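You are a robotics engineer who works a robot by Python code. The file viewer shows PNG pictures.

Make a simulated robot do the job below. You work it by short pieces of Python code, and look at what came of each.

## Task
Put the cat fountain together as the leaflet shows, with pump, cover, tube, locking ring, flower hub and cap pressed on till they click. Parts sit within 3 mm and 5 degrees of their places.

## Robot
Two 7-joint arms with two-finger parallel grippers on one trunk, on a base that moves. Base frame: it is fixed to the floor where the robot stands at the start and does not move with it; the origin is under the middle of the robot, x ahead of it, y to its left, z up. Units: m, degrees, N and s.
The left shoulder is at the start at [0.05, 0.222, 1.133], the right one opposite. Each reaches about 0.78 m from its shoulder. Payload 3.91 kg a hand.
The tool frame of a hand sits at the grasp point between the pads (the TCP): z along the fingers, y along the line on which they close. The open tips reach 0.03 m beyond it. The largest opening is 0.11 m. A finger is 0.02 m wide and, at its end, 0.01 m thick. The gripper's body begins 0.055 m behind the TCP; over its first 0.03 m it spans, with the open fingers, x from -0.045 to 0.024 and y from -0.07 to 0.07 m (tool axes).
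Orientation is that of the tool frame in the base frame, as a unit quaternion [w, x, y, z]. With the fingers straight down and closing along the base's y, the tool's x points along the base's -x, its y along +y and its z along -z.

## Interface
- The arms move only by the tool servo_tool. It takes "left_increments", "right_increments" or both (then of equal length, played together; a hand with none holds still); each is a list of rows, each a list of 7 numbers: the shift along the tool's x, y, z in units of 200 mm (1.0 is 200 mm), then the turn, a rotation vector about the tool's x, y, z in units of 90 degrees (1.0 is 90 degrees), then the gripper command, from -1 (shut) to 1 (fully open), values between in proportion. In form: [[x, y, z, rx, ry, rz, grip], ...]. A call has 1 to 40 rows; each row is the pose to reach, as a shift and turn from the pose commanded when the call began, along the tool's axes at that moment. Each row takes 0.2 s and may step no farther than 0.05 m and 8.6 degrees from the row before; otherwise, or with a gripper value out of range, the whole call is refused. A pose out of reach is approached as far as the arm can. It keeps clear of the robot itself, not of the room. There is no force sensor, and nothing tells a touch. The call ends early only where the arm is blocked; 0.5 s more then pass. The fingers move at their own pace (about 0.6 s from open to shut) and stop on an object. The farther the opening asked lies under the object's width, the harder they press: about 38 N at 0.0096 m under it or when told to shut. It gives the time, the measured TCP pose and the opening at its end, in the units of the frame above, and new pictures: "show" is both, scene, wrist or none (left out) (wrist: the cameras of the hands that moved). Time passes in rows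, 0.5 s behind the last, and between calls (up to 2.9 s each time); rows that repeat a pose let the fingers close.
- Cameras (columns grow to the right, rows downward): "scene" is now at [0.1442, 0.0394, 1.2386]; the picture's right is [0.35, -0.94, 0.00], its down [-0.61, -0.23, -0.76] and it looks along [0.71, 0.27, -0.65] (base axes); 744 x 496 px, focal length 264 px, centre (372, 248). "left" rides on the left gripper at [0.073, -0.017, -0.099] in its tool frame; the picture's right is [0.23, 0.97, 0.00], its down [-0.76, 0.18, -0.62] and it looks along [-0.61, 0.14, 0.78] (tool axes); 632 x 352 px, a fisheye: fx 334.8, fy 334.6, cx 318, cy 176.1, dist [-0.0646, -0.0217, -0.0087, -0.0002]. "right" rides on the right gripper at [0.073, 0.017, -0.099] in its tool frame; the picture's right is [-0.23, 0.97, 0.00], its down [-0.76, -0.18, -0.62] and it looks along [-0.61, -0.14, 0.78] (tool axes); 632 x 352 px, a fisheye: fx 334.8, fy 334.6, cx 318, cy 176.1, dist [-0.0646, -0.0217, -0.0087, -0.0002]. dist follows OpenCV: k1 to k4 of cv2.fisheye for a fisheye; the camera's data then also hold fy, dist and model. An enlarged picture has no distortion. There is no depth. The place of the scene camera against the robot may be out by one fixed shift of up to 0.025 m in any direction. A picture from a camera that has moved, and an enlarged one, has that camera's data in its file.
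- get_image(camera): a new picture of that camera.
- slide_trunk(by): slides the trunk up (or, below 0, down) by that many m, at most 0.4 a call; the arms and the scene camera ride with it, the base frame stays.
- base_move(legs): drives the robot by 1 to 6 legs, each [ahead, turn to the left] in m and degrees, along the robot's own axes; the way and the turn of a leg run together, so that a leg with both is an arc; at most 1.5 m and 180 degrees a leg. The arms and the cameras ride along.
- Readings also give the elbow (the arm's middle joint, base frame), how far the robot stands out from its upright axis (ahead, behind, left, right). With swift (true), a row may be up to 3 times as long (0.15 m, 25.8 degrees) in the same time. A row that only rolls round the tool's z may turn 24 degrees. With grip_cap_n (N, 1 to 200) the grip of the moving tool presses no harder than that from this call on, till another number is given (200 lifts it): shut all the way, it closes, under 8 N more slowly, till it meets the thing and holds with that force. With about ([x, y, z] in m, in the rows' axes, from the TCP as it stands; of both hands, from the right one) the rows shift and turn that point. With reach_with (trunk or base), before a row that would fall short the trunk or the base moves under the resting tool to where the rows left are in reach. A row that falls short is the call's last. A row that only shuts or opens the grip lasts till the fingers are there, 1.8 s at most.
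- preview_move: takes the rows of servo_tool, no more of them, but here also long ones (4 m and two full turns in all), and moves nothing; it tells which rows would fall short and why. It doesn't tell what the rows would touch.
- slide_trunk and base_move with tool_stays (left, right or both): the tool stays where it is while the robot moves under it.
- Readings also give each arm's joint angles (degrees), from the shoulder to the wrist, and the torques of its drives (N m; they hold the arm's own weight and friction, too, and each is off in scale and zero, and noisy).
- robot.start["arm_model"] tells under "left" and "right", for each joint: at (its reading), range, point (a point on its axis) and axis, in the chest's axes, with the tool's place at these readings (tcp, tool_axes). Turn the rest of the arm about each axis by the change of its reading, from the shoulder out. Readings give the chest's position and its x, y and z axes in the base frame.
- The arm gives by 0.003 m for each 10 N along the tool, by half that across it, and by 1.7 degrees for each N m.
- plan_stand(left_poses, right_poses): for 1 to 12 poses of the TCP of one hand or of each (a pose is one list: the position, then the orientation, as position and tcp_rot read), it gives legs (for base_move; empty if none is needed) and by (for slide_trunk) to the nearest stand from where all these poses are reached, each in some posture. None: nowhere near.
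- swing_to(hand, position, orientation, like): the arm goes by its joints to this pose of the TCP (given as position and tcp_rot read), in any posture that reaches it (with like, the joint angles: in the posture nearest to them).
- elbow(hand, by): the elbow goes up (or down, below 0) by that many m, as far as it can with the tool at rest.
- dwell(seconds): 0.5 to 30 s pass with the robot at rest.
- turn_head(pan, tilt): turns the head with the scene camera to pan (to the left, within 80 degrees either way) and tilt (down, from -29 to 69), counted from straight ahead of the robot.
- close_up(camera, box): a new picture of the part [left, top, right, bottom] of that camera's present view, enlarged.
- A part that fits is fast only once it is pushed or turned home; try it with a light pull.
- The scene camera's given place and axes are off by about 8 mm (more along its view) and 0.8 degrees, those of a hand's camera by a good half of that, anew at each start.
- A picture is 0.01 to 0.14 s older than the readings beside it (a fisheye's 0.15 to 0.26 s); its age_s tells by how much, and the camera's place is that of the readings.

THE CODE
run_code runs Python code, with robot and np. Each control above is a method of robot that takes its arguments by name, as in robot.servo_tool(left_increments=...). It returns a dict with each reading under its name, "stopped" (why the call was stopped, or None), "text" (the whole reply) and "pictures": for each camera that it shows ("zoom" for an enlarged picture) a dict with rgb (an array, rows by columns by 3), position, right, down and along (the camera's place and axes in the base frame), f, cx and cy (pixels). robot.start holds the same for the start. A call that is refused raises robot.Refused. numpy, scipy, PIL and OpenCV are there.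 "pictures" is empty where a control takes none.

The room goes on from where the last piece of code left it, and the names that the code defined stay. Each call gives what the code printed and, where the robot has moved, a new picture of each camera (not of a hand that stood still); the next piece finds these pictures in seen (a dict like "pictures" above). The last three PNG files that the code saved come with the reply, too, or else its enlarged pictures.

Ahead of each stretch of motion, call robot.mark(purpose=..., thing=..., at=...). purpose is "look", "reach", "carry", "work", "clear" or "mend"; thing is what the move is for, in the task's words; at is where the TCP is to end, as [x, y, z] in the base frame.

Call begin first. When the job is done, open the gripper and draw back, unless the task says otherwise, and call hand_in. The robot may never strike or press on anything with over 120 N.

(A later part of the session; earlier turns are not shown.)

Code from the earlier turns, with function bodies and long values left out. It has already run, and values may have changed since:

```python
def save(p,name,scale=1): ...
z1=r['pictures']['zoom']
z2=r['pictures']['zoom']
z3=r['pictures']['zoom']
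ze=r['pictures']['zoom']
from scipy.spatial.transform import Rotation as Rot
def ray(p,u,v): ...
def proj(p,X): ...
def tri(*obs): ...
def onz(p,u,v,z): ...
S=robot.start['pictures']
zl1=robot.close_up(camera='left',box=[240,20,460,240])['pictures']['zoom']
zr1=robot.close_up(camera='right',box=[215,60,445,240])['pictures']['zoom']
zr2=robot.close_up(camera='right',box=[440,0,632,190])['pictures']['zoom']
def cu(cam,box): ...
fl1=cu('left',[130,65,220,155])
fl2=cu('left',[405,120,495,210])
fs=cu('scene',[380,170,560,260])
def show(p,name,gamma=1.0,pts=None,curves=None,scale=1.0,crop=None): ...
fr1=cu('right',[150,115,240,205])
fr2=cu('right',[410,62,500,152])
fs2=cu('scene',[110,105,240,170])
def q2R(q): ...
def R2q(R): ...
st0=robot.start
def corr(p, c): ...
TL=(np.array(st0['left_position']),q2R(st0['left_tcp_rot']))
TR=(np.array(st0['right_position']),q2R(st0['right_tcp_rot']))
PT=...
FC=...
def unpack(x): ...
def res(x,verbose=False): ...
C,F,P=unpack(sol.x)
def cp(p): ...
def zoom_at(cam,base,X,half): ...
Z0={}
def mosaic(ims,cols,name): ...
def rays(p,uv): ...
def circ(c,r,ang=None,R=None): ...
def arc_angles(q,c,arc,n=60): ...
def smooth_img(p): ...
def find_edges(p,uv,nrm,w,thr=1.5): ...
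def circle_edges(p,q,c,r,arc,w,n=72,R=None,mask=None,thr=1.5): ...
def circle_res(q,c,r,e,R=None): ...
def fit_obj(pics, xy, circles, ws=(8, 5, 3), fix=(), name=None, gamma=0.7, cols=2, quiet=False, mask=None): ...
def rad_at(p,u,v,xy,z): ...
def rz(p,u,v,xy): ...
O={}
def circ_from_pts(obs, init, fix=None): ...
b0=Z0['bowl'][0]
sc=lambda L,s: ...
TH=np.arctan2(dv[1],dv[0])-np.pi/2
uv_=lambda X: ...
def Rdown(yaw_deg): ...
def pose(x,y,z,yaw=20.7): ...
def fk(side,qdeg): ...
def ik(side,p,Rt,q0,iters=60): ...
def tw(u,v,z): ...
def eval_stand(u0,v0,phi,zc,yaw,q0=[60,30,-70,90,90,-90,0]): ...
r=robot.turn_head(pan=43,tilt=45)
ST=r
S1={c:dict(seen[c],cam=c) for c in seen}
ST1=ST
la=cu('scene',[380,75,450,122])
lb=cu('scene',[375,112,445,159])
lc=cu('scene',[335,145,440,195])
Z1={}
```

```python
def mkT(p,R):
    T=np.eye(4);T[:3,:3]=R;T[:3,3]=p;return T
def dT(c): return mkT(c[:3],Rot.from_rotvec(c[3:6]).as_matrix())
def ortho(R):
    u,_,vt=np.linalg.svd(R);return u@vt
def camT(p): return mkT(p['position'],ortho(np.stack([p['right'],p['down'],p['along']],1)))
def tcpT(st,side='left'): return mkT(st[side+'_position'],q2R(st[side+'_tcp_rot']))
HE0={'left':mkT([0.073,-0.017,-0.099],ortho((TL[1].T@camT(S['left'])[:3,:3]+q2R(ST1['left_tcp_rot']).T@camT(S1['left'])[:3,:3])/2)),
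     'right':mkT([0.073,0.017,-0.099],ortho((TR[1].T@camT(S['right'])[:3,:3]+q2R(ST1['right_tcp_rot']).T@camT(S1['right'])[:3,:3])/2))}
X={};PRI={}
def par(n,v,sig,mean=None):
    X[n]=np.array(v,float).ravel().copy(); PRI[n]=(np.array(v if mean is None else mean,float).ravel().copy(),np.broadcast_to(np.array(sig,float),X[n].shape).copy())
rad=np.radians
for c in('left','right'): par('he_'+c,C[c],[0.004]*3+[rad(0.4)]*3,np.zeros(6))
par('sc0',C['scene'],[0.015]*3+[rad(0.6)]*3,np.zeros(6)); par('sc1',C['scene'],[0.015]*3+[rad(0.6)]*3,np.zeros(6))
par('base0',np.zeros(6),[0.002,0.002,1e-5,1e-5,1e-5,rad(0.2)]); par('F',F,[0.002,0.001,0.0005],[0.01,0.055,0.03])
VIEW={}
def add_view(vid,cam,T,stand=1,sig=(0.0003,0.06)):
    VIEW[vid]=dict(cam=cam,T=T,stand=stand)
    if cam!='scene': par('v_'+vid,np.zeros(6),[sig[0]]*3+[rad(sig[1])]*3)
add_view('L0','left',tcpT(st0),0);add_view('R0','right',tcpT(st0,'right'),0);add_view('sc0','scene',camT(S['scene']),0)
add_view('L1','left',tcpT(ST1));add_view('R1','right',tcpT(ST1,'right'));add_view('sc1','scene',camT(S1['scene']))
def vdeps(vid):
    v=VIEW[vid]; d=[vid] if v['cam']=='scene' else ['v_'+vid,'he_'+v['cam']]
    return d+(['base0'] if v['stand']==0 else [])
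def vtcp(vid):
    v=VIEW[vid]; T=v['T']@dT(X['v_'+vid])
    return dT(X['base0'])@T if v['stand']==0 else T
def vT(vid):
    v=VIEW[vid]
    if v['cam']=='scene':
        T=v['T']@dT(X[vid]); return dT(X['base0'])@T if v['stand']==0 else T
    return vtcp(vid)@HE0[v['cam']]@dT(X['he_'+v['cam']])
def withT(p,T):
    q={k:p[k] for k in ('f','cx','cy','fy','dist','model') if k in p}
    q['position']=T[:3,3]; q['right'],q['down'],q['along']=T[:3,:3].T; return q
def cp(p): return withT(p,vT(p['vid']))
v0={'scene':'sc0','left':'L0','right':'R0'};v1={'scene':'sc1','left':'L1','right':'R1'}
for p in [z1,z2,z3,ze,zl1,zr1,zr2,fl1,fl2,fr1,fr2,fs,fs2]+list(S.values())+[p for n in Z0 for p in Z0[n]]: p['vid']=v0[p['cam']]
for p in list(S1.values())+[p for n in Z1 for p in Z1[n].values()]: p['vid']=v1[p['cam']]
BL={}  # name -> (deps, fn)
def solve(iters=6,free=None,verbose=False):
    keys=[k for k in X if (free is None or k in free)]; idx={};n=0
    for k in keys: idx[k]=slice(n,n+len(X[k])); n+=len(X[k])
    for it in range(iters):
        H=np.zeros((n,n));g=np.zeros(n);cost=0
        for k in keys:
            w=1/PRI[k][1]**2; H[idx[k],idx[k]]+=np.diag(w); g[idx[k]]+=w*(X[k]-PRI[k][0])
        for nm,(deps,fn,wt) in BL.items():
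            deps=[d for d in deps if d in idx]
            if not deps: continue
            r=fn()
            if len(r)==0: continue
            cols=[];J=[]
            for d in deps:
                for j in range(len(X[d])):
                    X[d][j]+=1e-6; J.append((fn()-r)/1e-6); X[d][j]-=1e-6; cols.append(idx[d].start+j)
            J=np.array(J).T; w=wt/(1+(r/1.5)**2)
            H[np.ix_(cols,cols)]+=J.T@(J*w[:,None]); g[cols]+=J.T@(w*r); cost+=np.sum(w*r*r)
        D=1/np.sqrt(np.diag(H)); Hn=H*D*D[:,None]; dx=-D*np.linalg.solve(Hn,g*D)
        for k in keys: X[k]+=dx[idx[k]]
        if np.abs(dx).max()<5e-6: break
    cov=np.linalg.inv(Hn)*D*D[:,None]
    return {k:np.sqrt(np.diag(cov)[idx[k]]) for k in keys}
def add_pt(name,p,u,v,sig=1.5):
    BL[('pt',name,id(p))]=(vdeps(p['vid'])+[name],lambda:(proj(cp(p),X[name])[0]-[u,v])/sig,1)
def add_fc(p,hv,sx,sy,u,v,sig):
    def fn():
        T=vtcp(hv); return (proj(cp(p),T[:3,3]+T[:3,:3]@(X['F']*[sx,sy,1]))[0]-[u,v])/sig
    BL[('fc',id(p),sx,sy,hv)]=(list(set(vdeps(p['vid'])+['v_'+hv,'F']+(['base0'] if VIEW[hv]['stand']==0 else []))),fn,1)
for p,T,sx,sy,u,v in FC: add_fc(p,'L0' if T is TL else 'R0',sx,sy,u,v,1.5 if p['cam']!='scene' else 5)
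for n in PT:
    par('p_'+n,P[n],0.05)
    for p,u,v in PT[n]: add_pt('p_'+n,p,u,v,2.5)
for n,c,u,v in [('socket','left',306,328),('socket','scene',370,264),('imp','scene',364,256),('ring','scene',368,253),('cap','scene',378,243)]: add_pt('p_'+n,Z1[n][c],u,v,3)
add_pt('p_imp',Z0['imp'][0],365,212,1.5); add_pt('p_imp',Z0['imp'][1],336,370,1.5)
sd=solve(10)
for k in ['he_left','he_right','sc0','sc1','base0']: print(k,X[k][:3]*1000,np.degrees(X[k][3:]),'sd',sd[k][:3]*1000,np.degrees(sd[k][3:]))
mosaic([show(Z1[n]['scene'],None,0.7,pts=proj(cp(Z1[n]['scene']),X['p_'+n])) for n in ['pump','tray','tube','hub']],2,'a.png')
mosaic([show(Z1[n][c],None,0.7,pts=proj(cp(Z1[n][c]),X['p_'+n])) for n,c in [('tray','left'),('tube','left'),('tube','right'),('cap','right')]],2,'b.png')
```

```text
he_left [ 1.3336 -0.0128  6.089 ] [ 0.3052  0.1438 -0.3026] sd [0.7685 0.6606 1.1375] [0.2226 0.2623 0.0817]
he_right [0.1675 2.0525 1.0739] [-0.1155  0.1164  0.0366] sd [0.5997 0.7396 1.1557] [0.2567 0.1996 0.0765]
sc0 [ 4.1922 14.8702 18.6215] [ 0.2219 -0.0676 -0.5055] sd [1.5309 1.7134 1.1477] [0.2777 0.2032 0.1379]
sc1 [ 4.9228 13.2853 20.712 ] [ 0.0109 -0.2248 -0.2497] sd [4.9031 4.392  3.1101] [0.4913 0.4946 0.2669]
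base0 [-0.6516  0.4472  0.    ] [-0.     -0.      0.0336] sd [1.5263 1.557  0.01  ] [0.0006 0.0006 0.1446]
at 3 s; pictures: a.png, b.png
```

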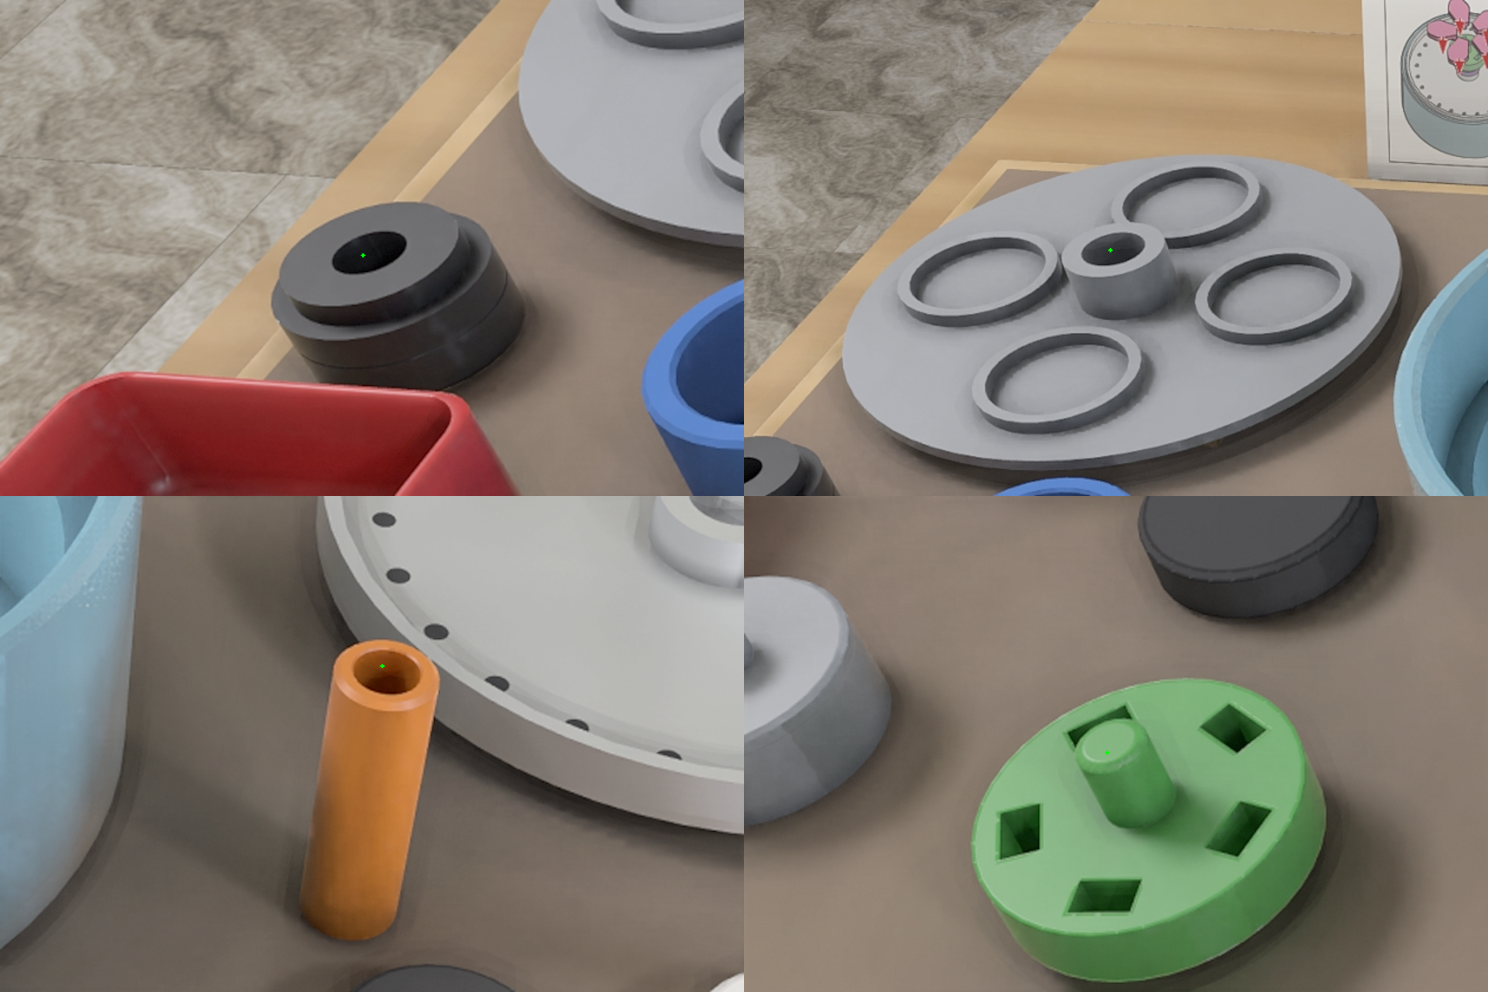

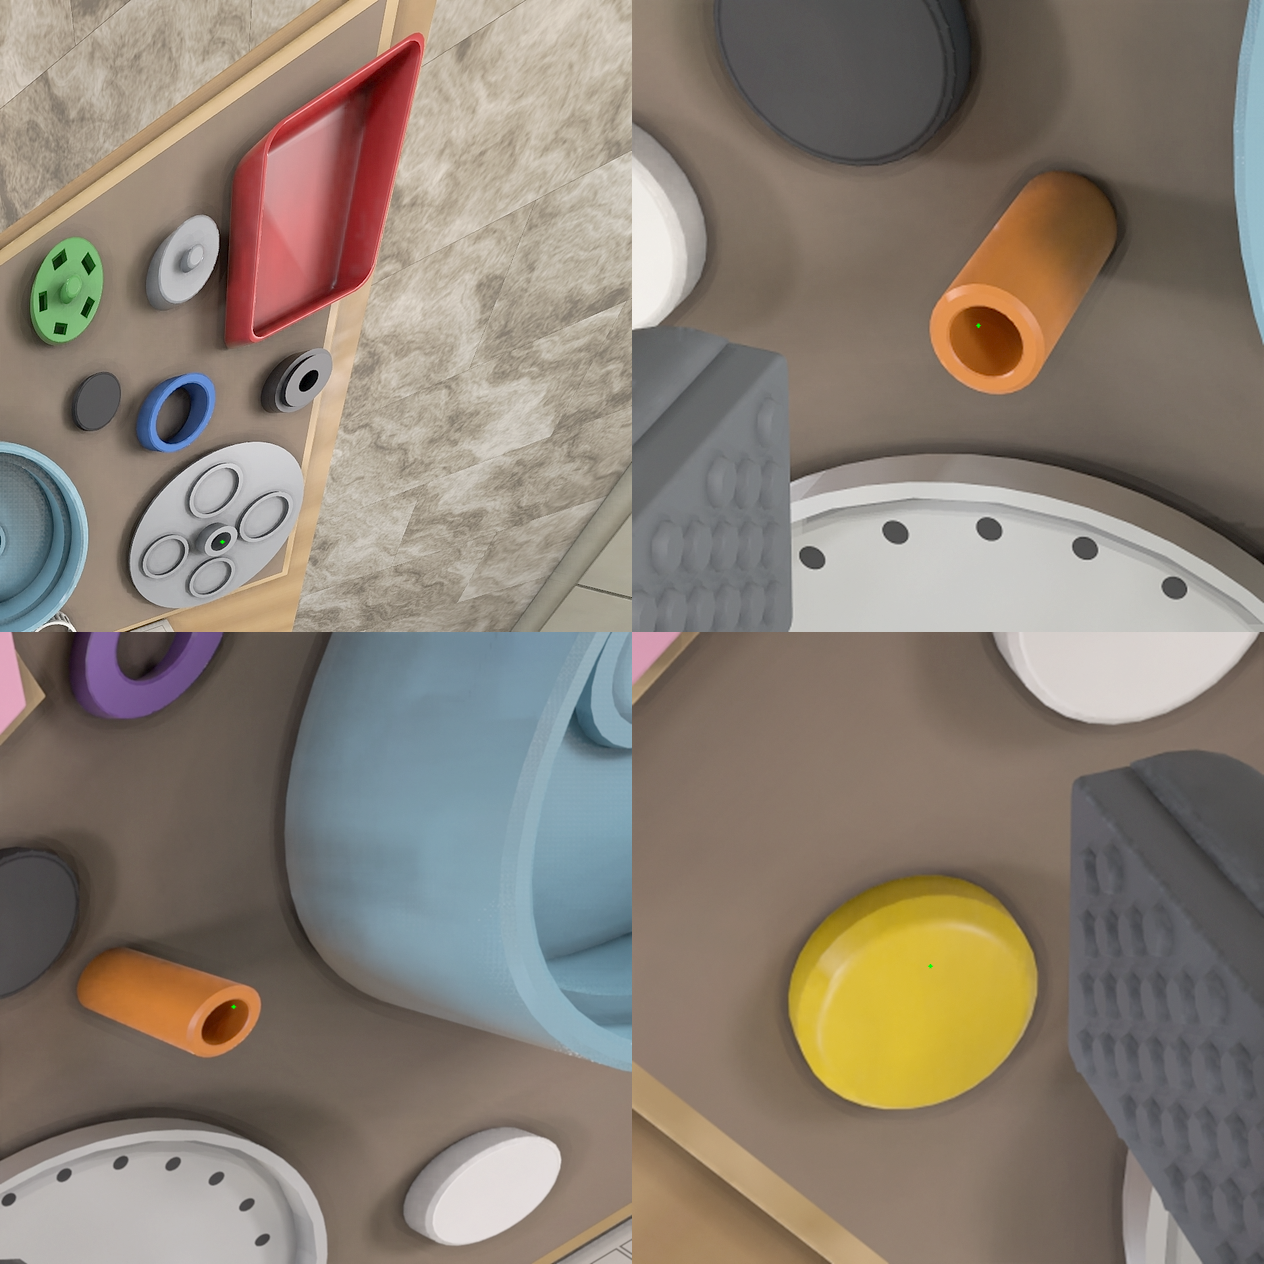

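```python
for n,c,u,v in [('pump','scene',369,253),('tray','scene',369,249),('tube','scene',386,175),('hub','scene',366,246),('tube','left',353,341),('tube','right',225,390),('tray','left',222,541)]: add_pt('p_'+n,Z1[n][c],u,v,2)
solve(8)
CO={}
def add_obj(name,xy,circles):
    par('xy_'+name,xy[:2],0.03)
    for k,(r,z) in circles.items(): par(name+'.'+k,[r,z],[0.004,0.02])
def add_circ(name,k,p,arc='all',mask=None,sig=0.7):
    CO[(name,k,id(p))]=dict(p=p,arc=arc,mask=mask,sig=sig)
def cen(name,k): return np.array([*X['xy_'+name],X[name+'.'+k][1]]),X[name+'.'+k][0]
def redetect(w,sel=None):
    for key,o in CO.items():
        name,k,_=key
        if sel and not sel(key,o): continue
        p=o['p']; c,r=cen(name,k); q=cp(p)
        scale=q['f']/np.linalg.norm(c-q['position'])/1000  # px per mm
        e=circle_edges(p,q,c,r,o['arc'],max(2.0,w*scale),mask=o['mask']); o['e']=e
        def fn(p=p,name=name,k=k,e=e,s=o['sig']):
            c,r=cen(name,k); return circle_res(cp(p),c,r,e)/s
        BL[key]=(vdeps(p['vid'])+['xy_'+name,name+'.'+k],fn,min(1,8/max(1,len(e))))
def draw(p,gamma=0.7,**kw):
    pts=[o['e'] for key,o in CO.items() if o['p'] is p and 'e' in o]
    cv=[proj(cp(p),circ(*cen(key[0],key[1]))) for key,o in CO.items() if o['p'] is p]
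    return show(p,None,gamma,pts=np.concatenate(pts) if pts else None,curves=cv,**kw)
def report(*names):
    for n in names:
        print(n,X['xy_'+n],' '.join('%s(r %.2f z %.1f)'%(k.split('.')[1],X[k][0]*1e3,X[k][1]*1e3) for k in X if k.startswith(n+'.')))
pp=lambda n:X['p_'+n]
add_obj('pump',pp('pump'),dict(top=(0.0177,pp('pump')[2]),hole=(0.0073,pp('pump')[2]),sh=(0.0218,pp('pump')[2]-0.006)))
for p in Z0['pump']+[Z1['pump']['scene']]:
    add_circ('pump','top',p);add_circ('pump','hole',p);add_circ('pump','sh',p,'near')
add_obj('bowl',pp('socket'),dict(so=(0.0265,pp('socket')[2]),si=(0.022,pp('socket')[2])))
for p,a in [(ze,'all'),(Z1['socket']['left'],'all'),(Z1['socket']['scene'],(70,290)),(b0,(125,235))]:
    add_circ('bowl','so',p,a);add_circ('bowl','si',p,a)
add_obj('tray',pp('tray'),dict(ho=(0.0175,pp('tray')[2]),hi=(0.0107,pp('tray')[2])))
for p in Z0['tray']+[Z1['tray']['scene'],Z1['tray']['left']]: add_circ('tray','ho',p);add_circ('tray','hi',p)
add_obj('tube',pp('tube'),dict(hi=(0.0063,pp('tube')[2])))
for p in Z0['tube']+list(Z1['tube'].values()): add_circ('tube','hi',p)
add_obj('hub',pp('hub'),dict(top=(0.028,pp('hub')[2]-0.0155)))
for p in Z0['hub']+[Z1['hub']['scene']]: add_circ('hub','top',p)
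add_obj('sponge',[0.5173,0.443],dict(hi=(0.0226,0.837)))
for p in Z0['sponge']+[Z1['sponge']['scene']]: add_circ('sponge','hi',p,(-80,80))
lidc=tri((cp(Z0['lid'][0]),348,218),(cp(Z1['lid']['left']),350,334)); print(lidc)
add_obj('lid',lidc[0],dict(ho=(0.0175,lidc[0][2]),hi=(0.0107,lidc[0][2])))
for p in Z0['lid']+list(Z1['lid'].values()): add_circ('lid','ho',p);add_circ('lid','hi',p)
for w in (1.5,1.0,0.7,0.5):
    redetect(w); sd=solve(6)
for k in ['he_left','he_right','sc0','sc1','base0']: print(k,X[k][:3]*1000,np.degrees(X[k][3:]),'sd',sd[k][:3]*1000,np.degrees(sd[k][3:]))
report('pump','bowl','tray','tube','hub','sponge','lid'); print(X['F'])
print({(k[0],k[1],CO[k]['p']['vid']):round(float(np.median(np.abs(BL[k][1]()))*0.7),2) for k in CO})
mosaic([draw(p) for p in [Z1['socket']['left'],Z1['socket']['scene'],Z1['lid']['left'],Z1['lid']['scene']]],2,'a.png')
```

```text
(array([0.7801, 0.0597, 0.837 ]), [0.3, 0.3])
he_left [1.0011 0.2532 5.8498] [ 0.3928  0.2595 -0.2779] sd [0.307  0.4104 0.756 ] [0.1    0.104  0.0591]
he_right [0.3981 2.6276 0.8663] [ 0.0958  0.0416 -0.0299] sd [0.3952 0.4642 0.7902] [0.1264 0.13   0.059 ]
sc0 [ 4.0505 14.5711 18.4366] [ 0.1402 -0.0638 -0.5209] sd [0.8138 0.8665 0.8363] [0.094  0.0856 0.0658]
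sc1 [ 4.     14.0851 18.7025] [ 0.1227 -0.112  -0.5561] sd [0.7854 0.8853 0.8676] [0.0967 0.0956 0.0787]
base0 [-0.4826 -0.0938 -0.    ] [-0.     -0.      0.0623] sd [0.7274 0.9482 0.01  ] [0.0006 0.0006 0.0863]
pump [0.4982 0.5531] top(r 17.78 z 834.8) hole(r 7.32 z 834.9) sh(r 21.94 z 828.8)
bowl [0.6262 0.2548] so(r 27.48 z 822.2) si(r 22.50 z 822.2)
tray [0.6358 0.5325] ho(r 16.96 z 841.0) hi(r 10.41 z 841.0)
tube [0.6435 0.1005] hi(r 6.30 z 875.2)
hub [0.4312 0.3244] top(r 27.92 z 831.5)
sponge [0.5157 0.4447] hi(r 22.79 z 836.6)
lid [0.7804 0.0601] ho(r 16.97 z 835.7) hi(r 10.48 z 835.7)
[0.0097 0.056  0.0299]
{('pump', 'top', 'sc0'): 0.11, ('pump', 'hole', 'sc0'): 0.33, ('pump', 'sh', 'sc0'): 0.07, ('pump', 'top', 'L0'): 0.13, ('pump', 'hole', 'L0'): 0.32, ('pump', 'sh', 'L0'): 0.1, ('pump', 'top', 'sc1'): 0.1, ('pump', 'hole', 'sc1'): 0.13, ('pump', 'sh', 'sc1'): 0.09, ('bowl', 'so', 'L0'): 0.09, ('bowl', 'si', 'L0'): 0.08, ('bowl', 'so', 'L1'): 0.15, ('bowl', 'si', 'L1'): 0.19, ('bowl', 'so', 'sc1'): 0.13, ('bowl', 'si', 'sc1'): 0.08, ('bowl', 'so', 'sc0'): 0.16, ('bowl', 'si', 'sc0'): 0.05, ('tray', 'ho', 'sc0'): 0.07, ('tray', 'hi', 'sc0'): 0.11, ('tray', 'ho', 'L0'): 0.09, ('tray', 'hi', 'L0'): 0.14, ('tray', 'ho', 'sc1'): 0.09, ('tray', 'hi', 'sc1'): 0.1, ('tray', 'ho', 'L1'): 0.17, ('tray', 'hi', 'L1'): 0.19, ('tube', 'hi', 'sc0'): 0.21, ('tube', 'hi', 'R0'): 0.14, ('tube', 'hi', 'L1'): 0.28, ('tube', 'hi', 'sc1'): 0.15, ('tube', 'hi', 'R1'): 0.12, ('hub', 'top', 'sc0'): 0.26, ('hub', 'top', 'L0'): 0.12, ('hub', 'top', 'sc1'): 0.21, ('sponge', 'hi', 'sc0'): 0.45, ('sponge', 'hi', 'L0'): 0.26, ('sponge', 'hi', 'sc1'): 0.24, ('lid', 'ho', 'sc0'): 0.07, ('lid', 'hi', 'sc0'): 0.09, ('lid', 'ho', 'L1'): 0.07, ('lid', 'hi', 'L1'): 0.1, ('lid', 'ho', 'sc1'): 0.07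, ('lid', 'hi', 'sc1'): 0.06}
at 3 s; pictures: a.png
```

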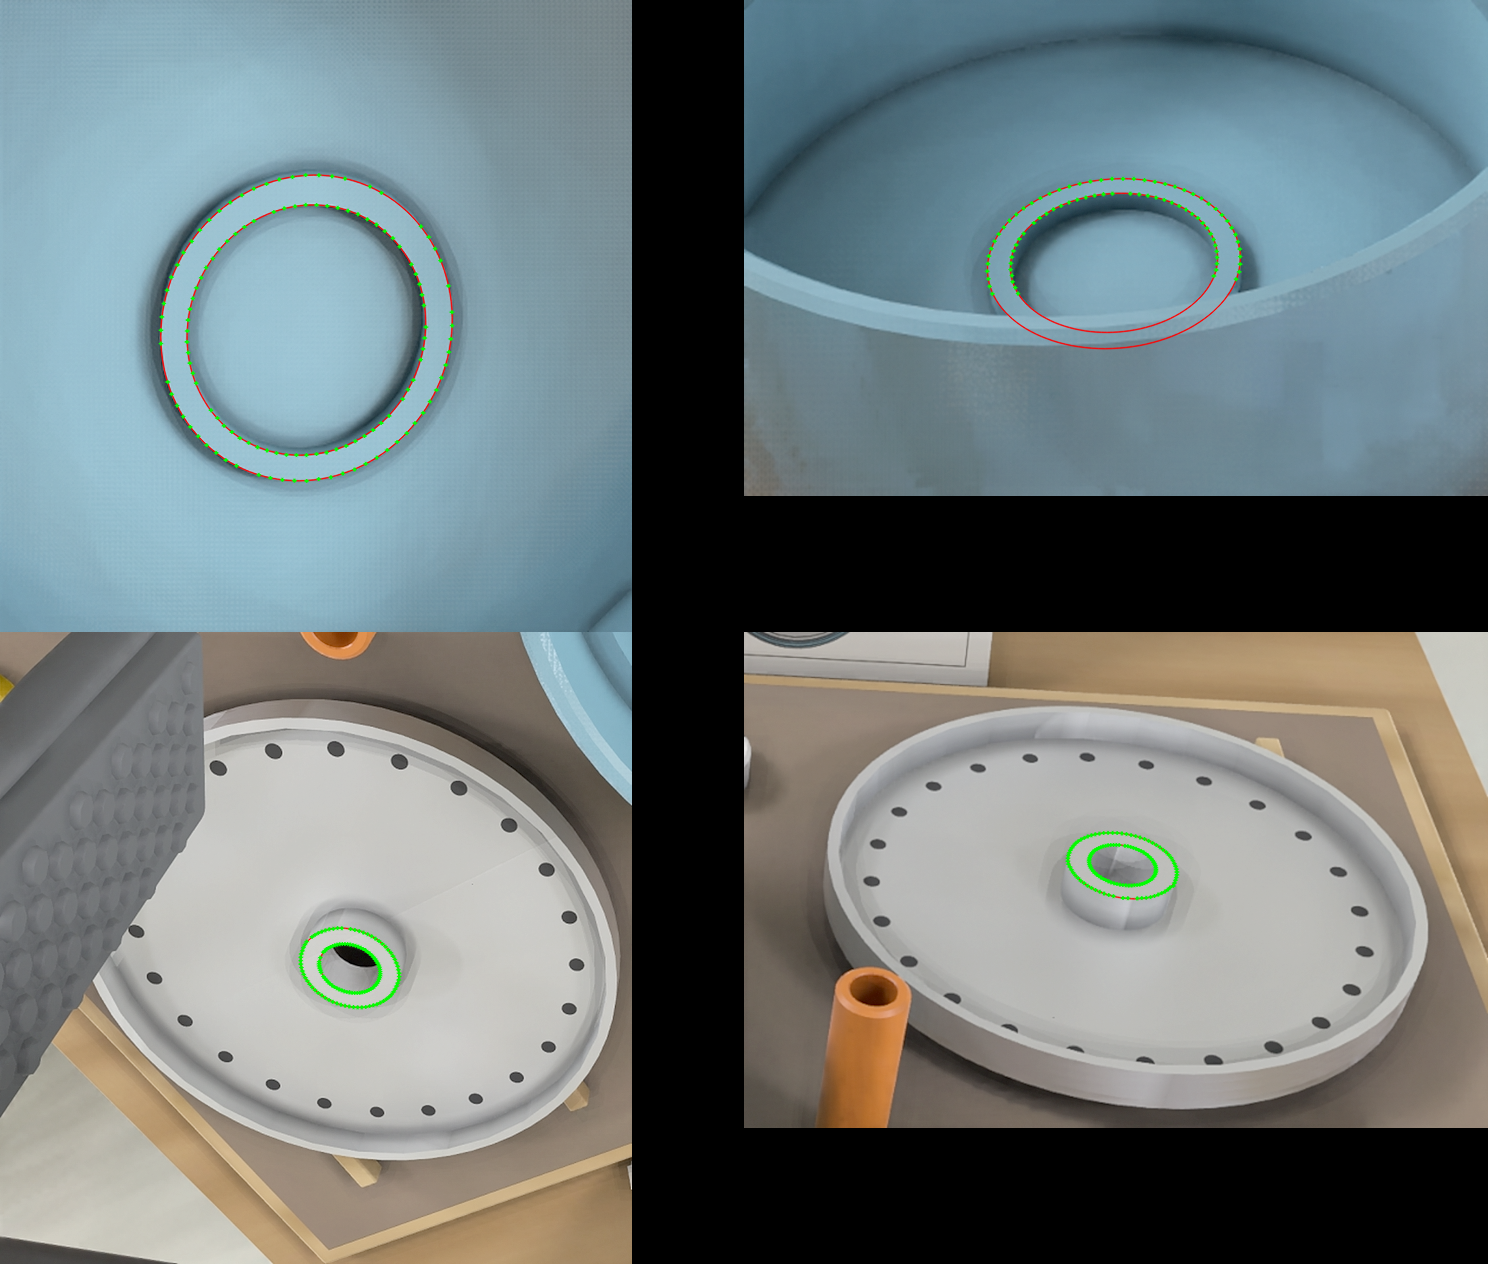

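```python
def zat(p,u,v,xy,r,side='near'):
    o,d=ray(cp(p),u,v); a=d[:2]@d[:2]; m=o[:2]-xy[:2]; b=m@d[:2]; c=m@m-r*r
    t=(-b+(-1 if side=='near' else 1)*np.sqrt(max(b*b-a*c,0)))/a; return (o+t*d)[2]
def T3(*obs): return tri(*[(cp(p),u,v) for p,u,v in obs])
bxy=X['xy_bowl']
print('floor',zat(Z1['socket']['scene'],378,211,bxy,0.0225,'far'))
print('pump bottom',zat(Z0['pump'][1],280,212,X['xy_pump'],0.022), 'line',zat(Z0['pump'][1],285,238,X['xy_pump'],0.022))
print('sponge bottom',zat(Z0['sponge'][0],370,374,X['xy_sponge'],0.0295))
print('tube bottom',zat(Z1['tube']['scene'],350,444,X['xy_tube'],0.01))
print('imp stand corners: bottom',T3((Z0['imp'][0],443,357),(Z1['imp']['scene'],451,423)),'top',T3((Z0['imp'][0],440,313),(Z1['imp']['scene'],444,380)),T3((Z0['imp'][0],290,313),(Z1['imp']['scene'],270,366),(Z0['imp'][1],396,274)))
print('imp top',X['p_imp'])
print('imp blade tips',T3((Z0['imp'][0],311,213),(Z1['imp']['scene'],302,254),(Z0['imp'][1],386,365)),T3((Z0['imp'][0],419,212),(Z1['imp']['scene'],428,262),(Z0['imp'][1],287,376)))
o=fit_obj(Z0['imp']+[Z1['imp']['scene']],X['p_imp'][:2],[[0.012,0.826,(-55,55)]],fix=['xy'],name='impdisc')
print('rim corner',T3((Z0['tray'][0],187,116),(Z1['tray']['scene'],253,159),(Z0['tray'][1],566,486)))
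X_=T3((Z0['tray'][0],187,116),(Z1['tray']['scene'],253,159),(Z0['tray'][1],566,486))[0]; print(uv_(X_),uv_(X['xy_pump']))
print('red tray back edge',uv_(T3((Z0['pump'][0],478,313),(Z1['pump']['scene'],450,394),(Z0['pump'][1],55,195))[0]),T3((Z0['pump'][0],478,313),(Z1['pump']['scene'],450,394),(Z0['pump'][1],55,195)))
O['cover']=fit_obj(Z0['cover']+[Z1['cover']['scene']],pp('cover')[:2],[[0.022,0.830,'near'],[0.0207,0.8312,'far'],[0.0055,0.840,'far'],[0.022,0.809,(-60,60)]],name='cover',ws=(8,5,3))
cg=circ_from_pts([(Z1['cage']['left'],[(127,400),(330,207),(476,310),(265,500),(190,265),(380,475)]),(lc,sc([(30,495),(110,505),(150,520)],1.6))] if lc.update(vid='sc1') is None else None,[0.76,0.35,0.845,0.034]); print('cage',cg,uv_(cg[0]))
O['cage']=fit_obj([Z1['cage']['left'],lc],cg[0][:2],[[cg[0][3],cg[0][2],{0:[(-60,200)],1:(150,185)}],[cg[0][3]-0.004,cg[0][2],{0:'all'}]],name='cage')
mosaic(O['cover']['ims']+[O['cage']['ims'][0]],2,'a.png'); mosaic(o['ims'],2,'b.png')
```

```text
floor 0.8167806580993717
pump bottom 0.8096936099533172 line 0.8202894563810723
sponge bottom 0.8104666520772561
tube bottom 0.8105416352061756
imp stand corners: bottom (array([0.4612, 0.1957, 0.8098]), [0.1, 0.1]) top (array([0.4623, 0.1962, 0.8216]), [0.1, 0.1]) (array([0.451 , 0.2238, 0.8225]), [0.2, 0.3, 0.3])
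imp top [0.4697 0.2153 0.8361]
imp blade tips (array([0.466 , 0.2256, 0.8355]), [0.1, 0.3, 0.3]) (array([0.4735, 0.2051, 0.8362]), [0.2, 0.2, 0.0])
impdisc xy [0.4697 0.2153] (r 10.82 z 826.6) med res 0.30
rim corner (array([0.6956, 0.6685, 0.8078]), [0.6, 0.4, 0.2])
[0.8907 0.3707] [0.6649 0.3347]
red tray back edge [0.6122 0.2809] (array([0.4686, 0.4838, 0.8458]), [0.4, 0.4, 0.1])
cover xy [0.4201 0.4175] (r 21.85 z 830.2) (r 21.86 z 830.5) (r 5.87 z 840.2) (r 21.93 z 809.5) med res 0.20
cage (array([0.7642, 0.3537, 0.8434, 0.0348]), np.float64(2.2222040387922495)) [0.8405 0.0524]
cage xy [0.7659 0.3546] (r 34.89 z 840.2) (r 30.79 z 840.1) med res 0.16
at 3 s; pictures: a.png, b.png
```

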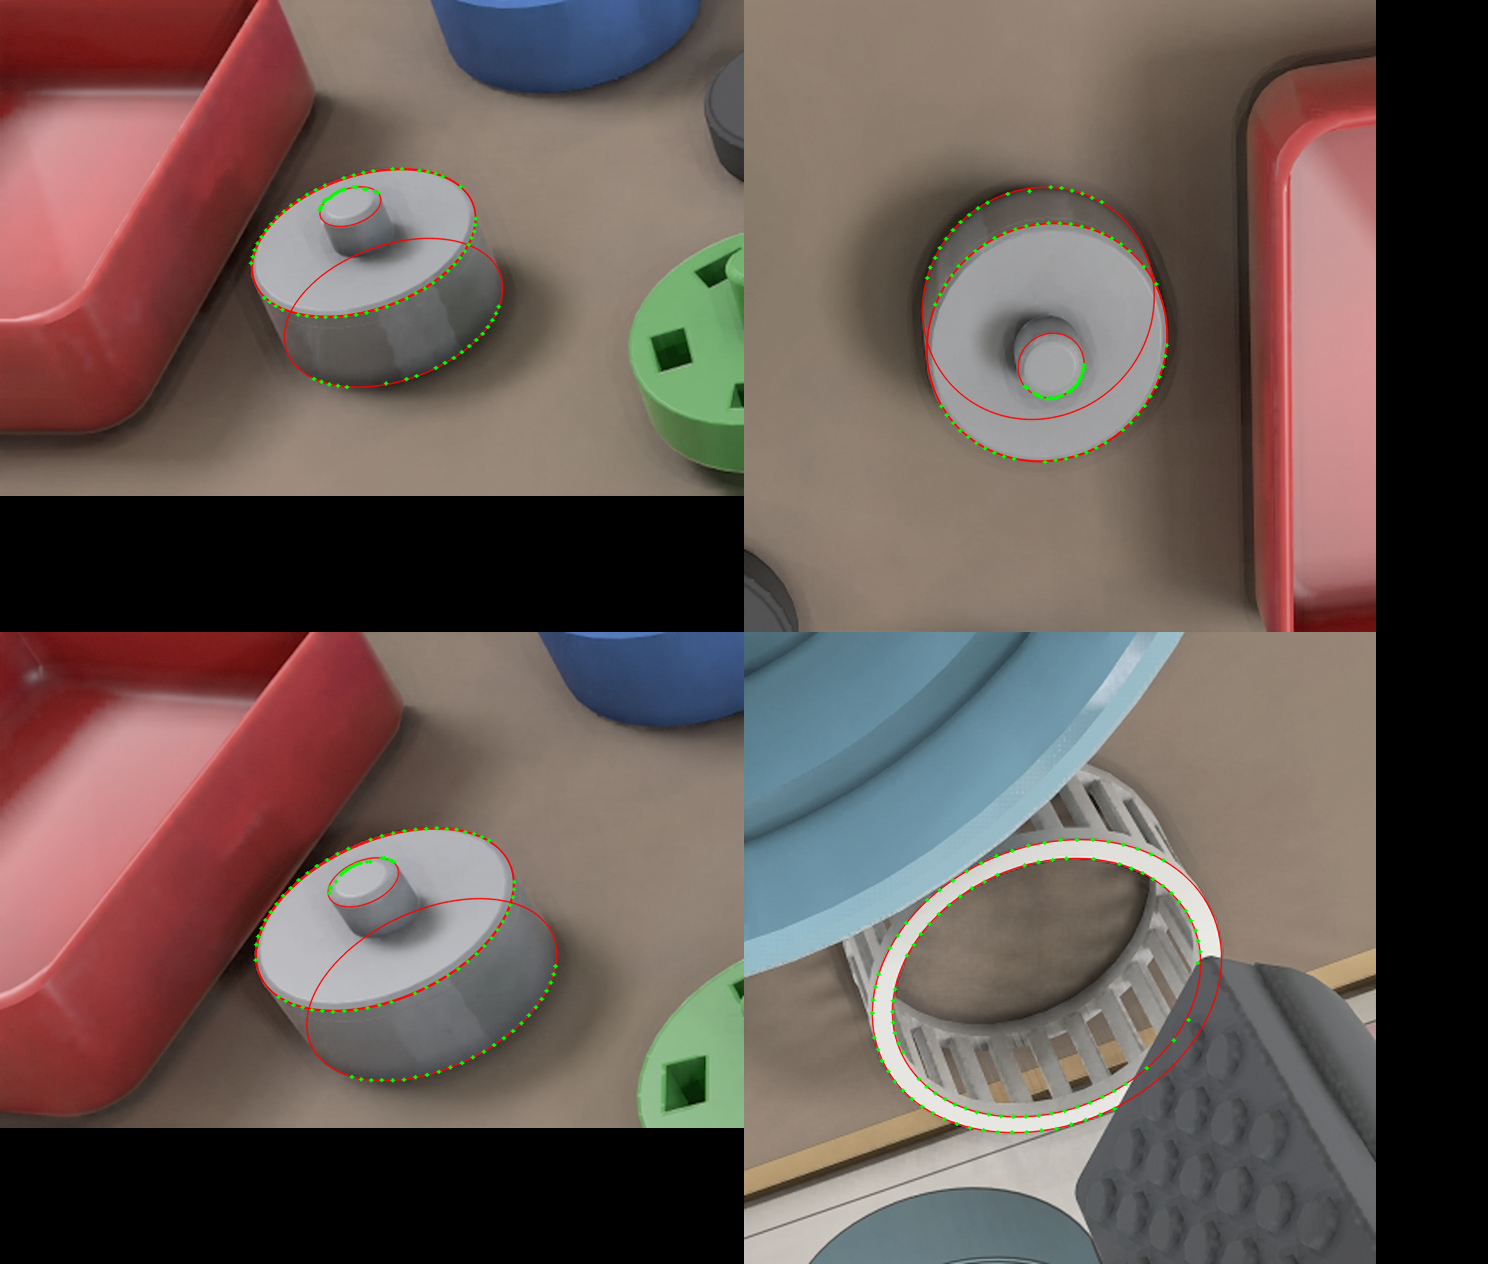

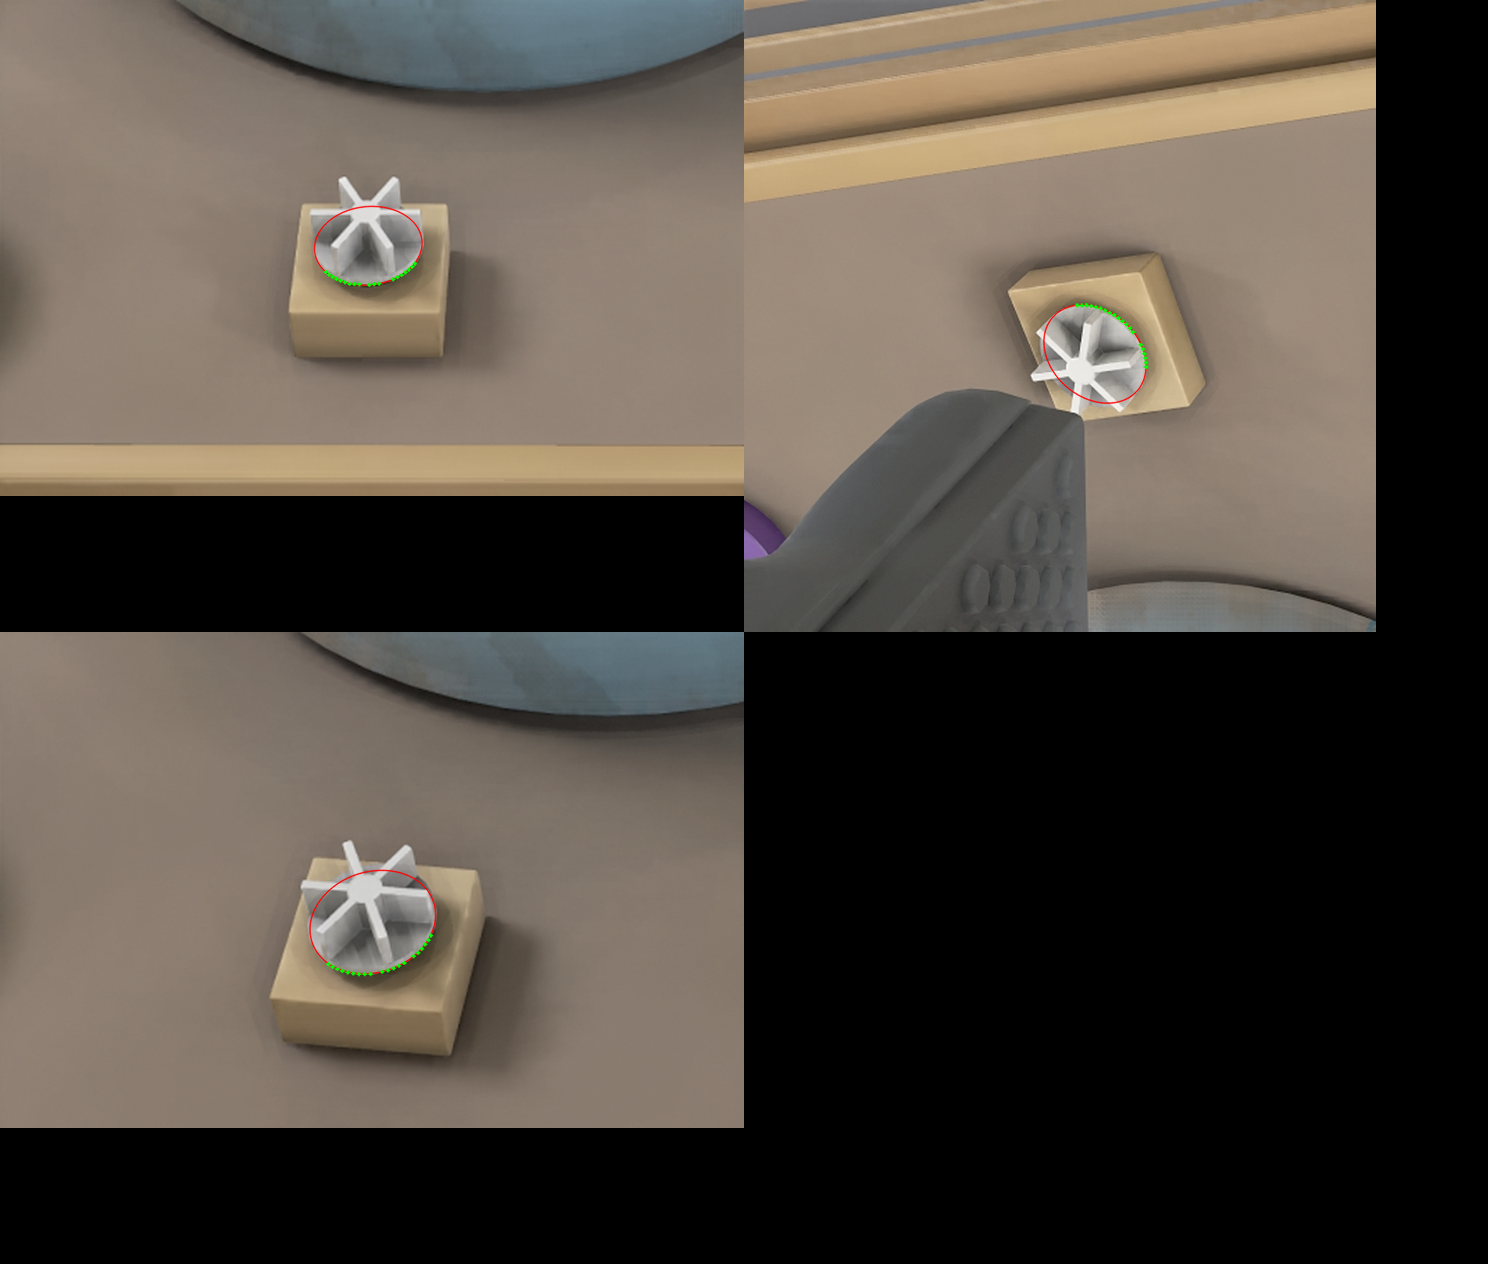

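```python
ZM=0.8095; YAW=float(np.degrees(TH))
CMD={'left':dict(p=np.array(ST1['left_position']),yaw=-16.92,tilt=np.zeros(3),g=0.11),'right':dict(p=np.array(ST1['right_position']),yaw=-16.92,tilt=np.zeros(3),g=0.11)}
def Rc(yaw,tilt): return Rot.from_rotvec(tilt).as_matrix()@Rdown(yaw)
def dense(pts,blend):
    pts=[np.array(p,float) for p in pts]; out=[pts[0]]
    for i in range(1,len(pts)-1):
        a,b,c=pts[i-1:i+2]; la,lc_=np.linalg.norm(b-a),np.linalg.norm(c-b)
        bl=blend[i-1] if isinstance(blend,(list,tuple)) else blend
        ra=min(bl,la*(1 if i==1 else .5)); rc=min(bl,lc_*(1 if i==len(pts)-2 else .5))
        s=b+(a-b)/max(la,1e-9)*ra; e=b+(c-b)/max(lc_,1e-9)*rc
        out+=[(1-t)**2*s+2*t*(1-t)*b+t*t*e for t in np.linspace(0,1,21)]
    out.append(pts[-1]); out=np.array(out)
    return out,np.concatenate([[0],np.cumsum(np.linalg.norm(np.diff(out,axis=0),axis=1))])
def sstep(x,a,b):
    t=np.clip((x-a)/(b-a),0,1); return 0.5*t+0.5*t*t*(3-2*t)
def plan(start,pts,yaw=None,g=None,tilt=None,vmax=0.042,v0=0.008,v1=0.005,acc=0.011,blend=0.04,ty=(0.1,0.85),tg=(0.1,0.7),nmin=1):
    D,s=dense([start['p']]+list(pts),blend); L=s[-1]
    yaw=start['yaw'] if yaw is None else yaw; g=start['g'] if g is None else g; tilt=start['tilt'] if tilt is None else np.array(tilt)
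    for n in range(nmin,200):
        k=np.arange(n); st=np.minimum(np.minimum(v0+acc*k,v1+acc*(n-1-k)),vmax)
        if st.sum()<L-1e-9: continue
        ss=np.cumsum(st)/st.sum()*L; tt=(k+1)/n
        ys=start['yaw']+(yaw-start['yaw'])*sstep(tt,*ty)
        if np.abs(np.diff(np.concatenate([[start['yaw']],ys]))).max()<=8.2: break
    out=[]
    for i in range(n):
        a=sstep(tt[i],*ty)
        out.append(dict(p=np.array([np.interp(ss[i],s,D[:,j]) for j in range(3)]),yaw=float(ys[i]),tilt=start['tilt']+(tilt-start['tilt'])*a,g=float(start['g']+(g-start['g'])*(tt[i]>=tg[0]))))
    return out
def to_rows(start,path):
    R0=Rc(start['yaw'],start['tilt']); rows=[]
    for w in path:
        rv=Rot.from_matrix(R0.T@Rc(w['yaw'],w['tilt'])).as_rotvec()
        rows.append([float(v) for v in list(R0.T@(w['p']-start['p'])/0.2)+list(rv/(np.pi/2))+[np.clip(w['g']/0.055-1,-1,1)]])
    return rows
LOG=[]
def state(r,side='left'):
    T=tcpT(r,side); c=CMD[side]
    er=np.degrees(Rot.from_matrix(T[:3,:3]@Rdown(c['yaw']).T).as_rotvec())
    print('t',r['t'],'stopped',r['stopped'],'| pos',T[:3,3],'meas-cmd mm',np.round((T[:3,3]-c['p'])*1000,2),'rot',np.round(er,2),'w',r[side+'_width'],'q',r[side+'_joint angles'],'chest z',r['chest position'][2])
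def run(path,right=None,quiet=False,**kw):
    global ST
    a={'left_increments':to_rows(CMD['left'],path)} if path else {}
    if right: a['right_increments']=to_rows(CMD['right'],right)
    r=robot.servo_tool(**a,**kw); ST=r
    if path: CMD['left']=dict(path[-1])
    if right: CMD['right']=dict(right[-1])
    LOG.append((dict(CMD['left']),{k:v for k,v in r.items() if k!='pictures'}))
    if r['stopped'] or 'short' in r['text']: print('!!!',r['text'])
    if not quiet: state(r)
    return r
def hold(w,n=1,**ch):
    w=dict(w); w.update(ch); return [dict(w) for _ in range(n)]
def at(xy,z): return np.array([xy[0],xy[1],z])
B=X['xy_bowl'].copy()
chain=[(at(X['xy_pump'],0.847),YAW),(at(X['xy_pump'],0.96),YAW),(at(B,0.96),YAW),(at(B,0.854),YAW),(at(B,0.96),YAW),(at(X['p_imp'],0.94),YAW),(at(X['p_imp'],0.855),YAW),(at(X['p_imp'],0.94),YAW),(at(B,0.96),YAW),(at([0.7659,0.3546],0.95),YAW),(at([0.7659,0.3546],0.85),YAW),(at([0.7659,0.3546],0.96),YAW),(at([0.793,0.215],0.95),YAW),(at([0.793,0.215],0.845),YAW),(at(X['xy_lid'],0.95),YAW),(at(X['xy_lid'],0.855),YAW)]
print(robot.preview_move(left_increments=to_rows(CMD['left'],[dict(p=p,yaw=y,tilt=np.zeros(3),g=0.06) for p,y in chain]))['text'])
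```

```text
every row is in reach
at 3 s; pictures: scene
```

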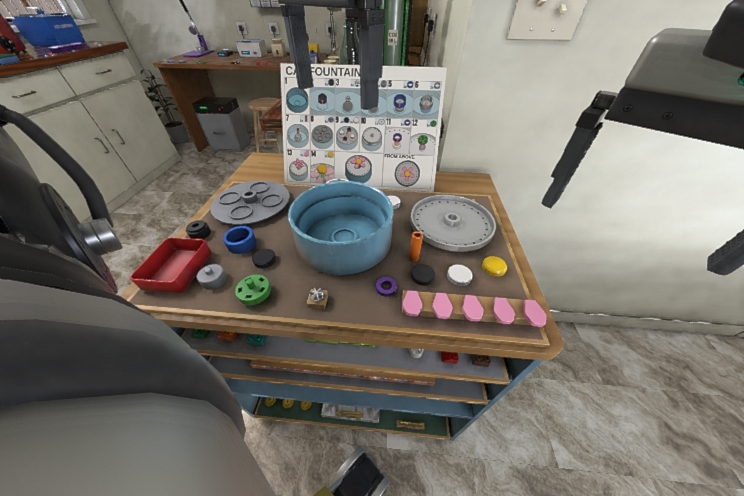

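```python
pxy=X['xy_pump'].copy()
robot.mark(purpose='reach',thing='pump',at=[*map(float,pxy),0.847])
path=plan(CMD['left'],[at(pxy,0.96),at(pxy,0.892)],yaw=YAW,g=0.064,blend=0.06)
rp=plan(CMD['right'],[[0.34,-0.42,1.07]],nmin=len(path),yaw=-30)
print(len(path),len(rp), robot.preview_move(left_increments=to_rows(CMD['left'],path),right_increments=to_rows(CMD['right'],rp))['text'])
r=run(path,rp); print(r['text'])
```

```text
15 15 every row is in reach
t 6.3 stopped None | pos [0.4983 0.551  0.8907] meas-cmd mm [ 0.12 -2.09 -1.3 ] rot [-0.2  -0.15  0.3 ] w 0.0643 q [46.6, 115.4, -80.4, 87.1, 111.5, -61.5, 6.1] chest z 1.1329
t: 6.3
left_position: [0.4983, 0.551, 0.8907]
left_tcp_rot: [0.001, -0.187, 0.982, -0.002]
left_width: 0.0643
left_joint angles: [46.6, 115.4, -80.4, 87.1, 111.5, -61.5, 6.1]
left_joint torques: [-0.24, 9.44, 5.96, -1.38, 0.04, -0.04, -0.03]
left_elbow: [0.2535, 0.4678, 1.2063]
right_position: [0.3405, -0.4182, 1.069]
right_tcp_rot: [0.0, 0.259, 0.966, -0.002]
right_width: 0.1101
right_joint angles: [100.6, 79.4, -73.7, 124.8, 107.5, -110.5, 62.0]
right_joint torques: [5.66, -2.1, 3.61, -1.33, -0.03, -0.13, -0.04]
right_elbow: [0.1022, -0.5478, 1.1546]
left joints allow a turn about the tool's z of: [180.0, -190.0]
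right joints allow a turn about the tool's z of: [110.0, -230.0]
trunk travel left (down, up): [-0.375, 0.107]
robot x, y, heading: [0.1351, -0.0186, -17.1]
stands out: [0.36, 0.293, 0.711, 0.576]
chest position: [0.1359, -0.0191, 1.1329]
chest axes: [[0.9567, -0.2911, 0.0], [0.2911, 0.9567, 0.0], [0.0, 0.0, 1.0]]
head pan, tilt: [43.1, 45.0]
at 6 s; pictures: scene, right, left
```

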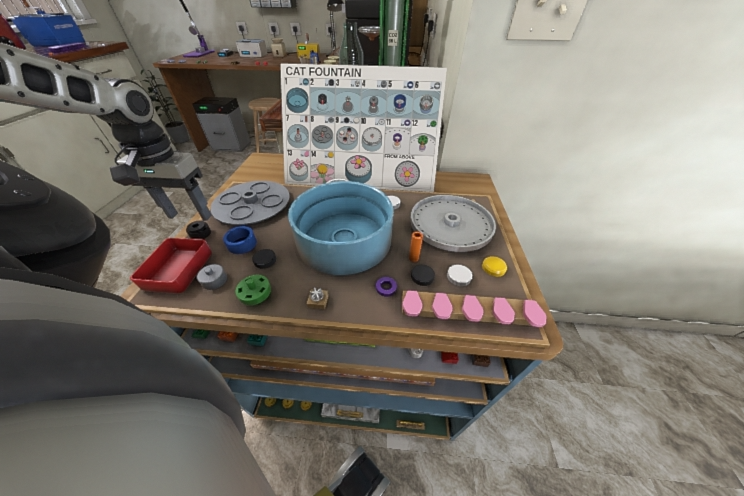

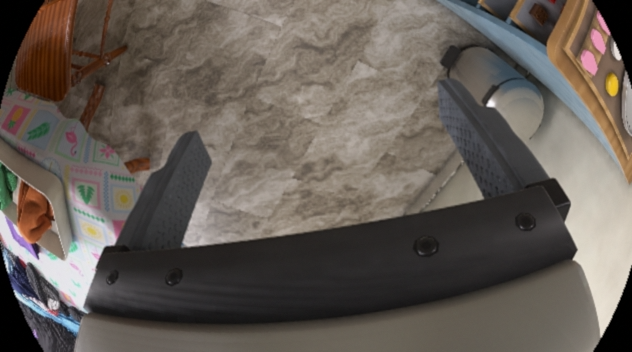

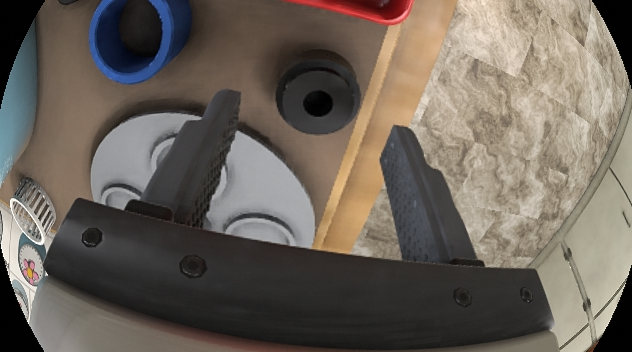

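```python
NV=[1]
def new_view():
    NV[0]+=1; vid='L%d'%NV[0]; add_view(vid,'left',tcpT(ST)); VIEW[vid]['w']=ST['left_width']; VIEW[vid]['cmd']=dict(CMD['left']); VIEW[vid]['st']={k:v for k,v in ST.items() if k!='pictures'}
    return vid
FISH={k:S['left'][k] for k in ('f','fy','cx','cy','dist','model')}
def zl(vid,Xw,rmm,minhalf=30):
    q=withT(FISH,vT(vid)); u,v=proj(q,Xw)[0]; half=max(minhalf,334.8*rmm/1000/np.linalg.norm(np.array(Xw)-q['position'])); half=min(half,175)
    u=np.clip(u,half,632-half); v=np.clip(v,half,352-half)
    p=cu('left',[u-half,v-half,u+half,v+half]); p['vid']=vid; return p
def zs(Xw,half=25):
    p=zoom_at('scene',S1['scene'],np.array(Xw),half); p['vid']='sc1'; return p
def tool_pt(vid,x): T=vtcp(vid); return T[:3,3]+T[:3,:3]@np.array(x)
vid=new_view(); w=ST['left_width']
a=zl(vid,at(pxy,0.825),32); b=zl(vid,at(X['xy_sponge'],0.83),36)
f1=zl(vid,tool_pt(vid,[0,-w/2,0.025]),18); f2=zl(vid,tool_pt(vid,[0,w/2,0.025]),18); sfin=zs(tool_pt(vid,[0,0,0.015]),25)
for k in('top','hole'): add_circ('pump',k,a)
add_circ('pump','sh',a,'near'); add_circ('sponge','hi',b,(-80,80))
for wd in (1.5,0.7,0.4):
    redetect(wd,lambda k,o:o['p']['vid']==vid); sd=solve(5)
def he(): print('he',X['he_left'][:3]*1000,np.degrees(X['he_left'][3:]),'sd',sd['he_left'][:3]*1000,np.degrees(sd['he_left'][3:]))
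he(); report('pump','bowl','sponge'); print(X['v_'+vid][:3]*1000,np.degrees(X['v_'+vid][3:]))
fc=lambda p,vid,w:proj(cp(p),[tool_pt(vid,[sx*X['F'][0],sy*(w/2+X['F'][1]-0.055),X['F'][2]]) for sx in(1,-1) for sy in(1,-1)])
mosaic([draw(a),draw(b),show(f1,None,0.6,pts=fc(f1,vid,w)),show(f2,None,0.6,pts=fc(f2,vid,w))],2,'a.png'); show(sfin,'b.png',0.6,pts=fc(sfin,vid,w),scale=1.5)
```

```text
he [1.1536 0.2225 5.8171] [ 0.3768  0.2028 -0.2487] sd [0.2246 0.391  0.699 ] [0.0869 0.0747 0.0514]
pump [0.4987 0.553 ] top(r 17.76 z 835.0) hole(r 7.41 z 835.0) sh(r 21.91 z 828.9)
bowl [0.6264 0.2547] so(r 27.47 z 822.4) si(r 22.50 z 822.3)
sponge [0.5162 0.4447] hi(r 22.78 z 836.5)
[ 0.131   0.0427 -0.0744] [-0.0037  0.0073  0.0386]
at 6 s; pictures: a.png, b.png
```

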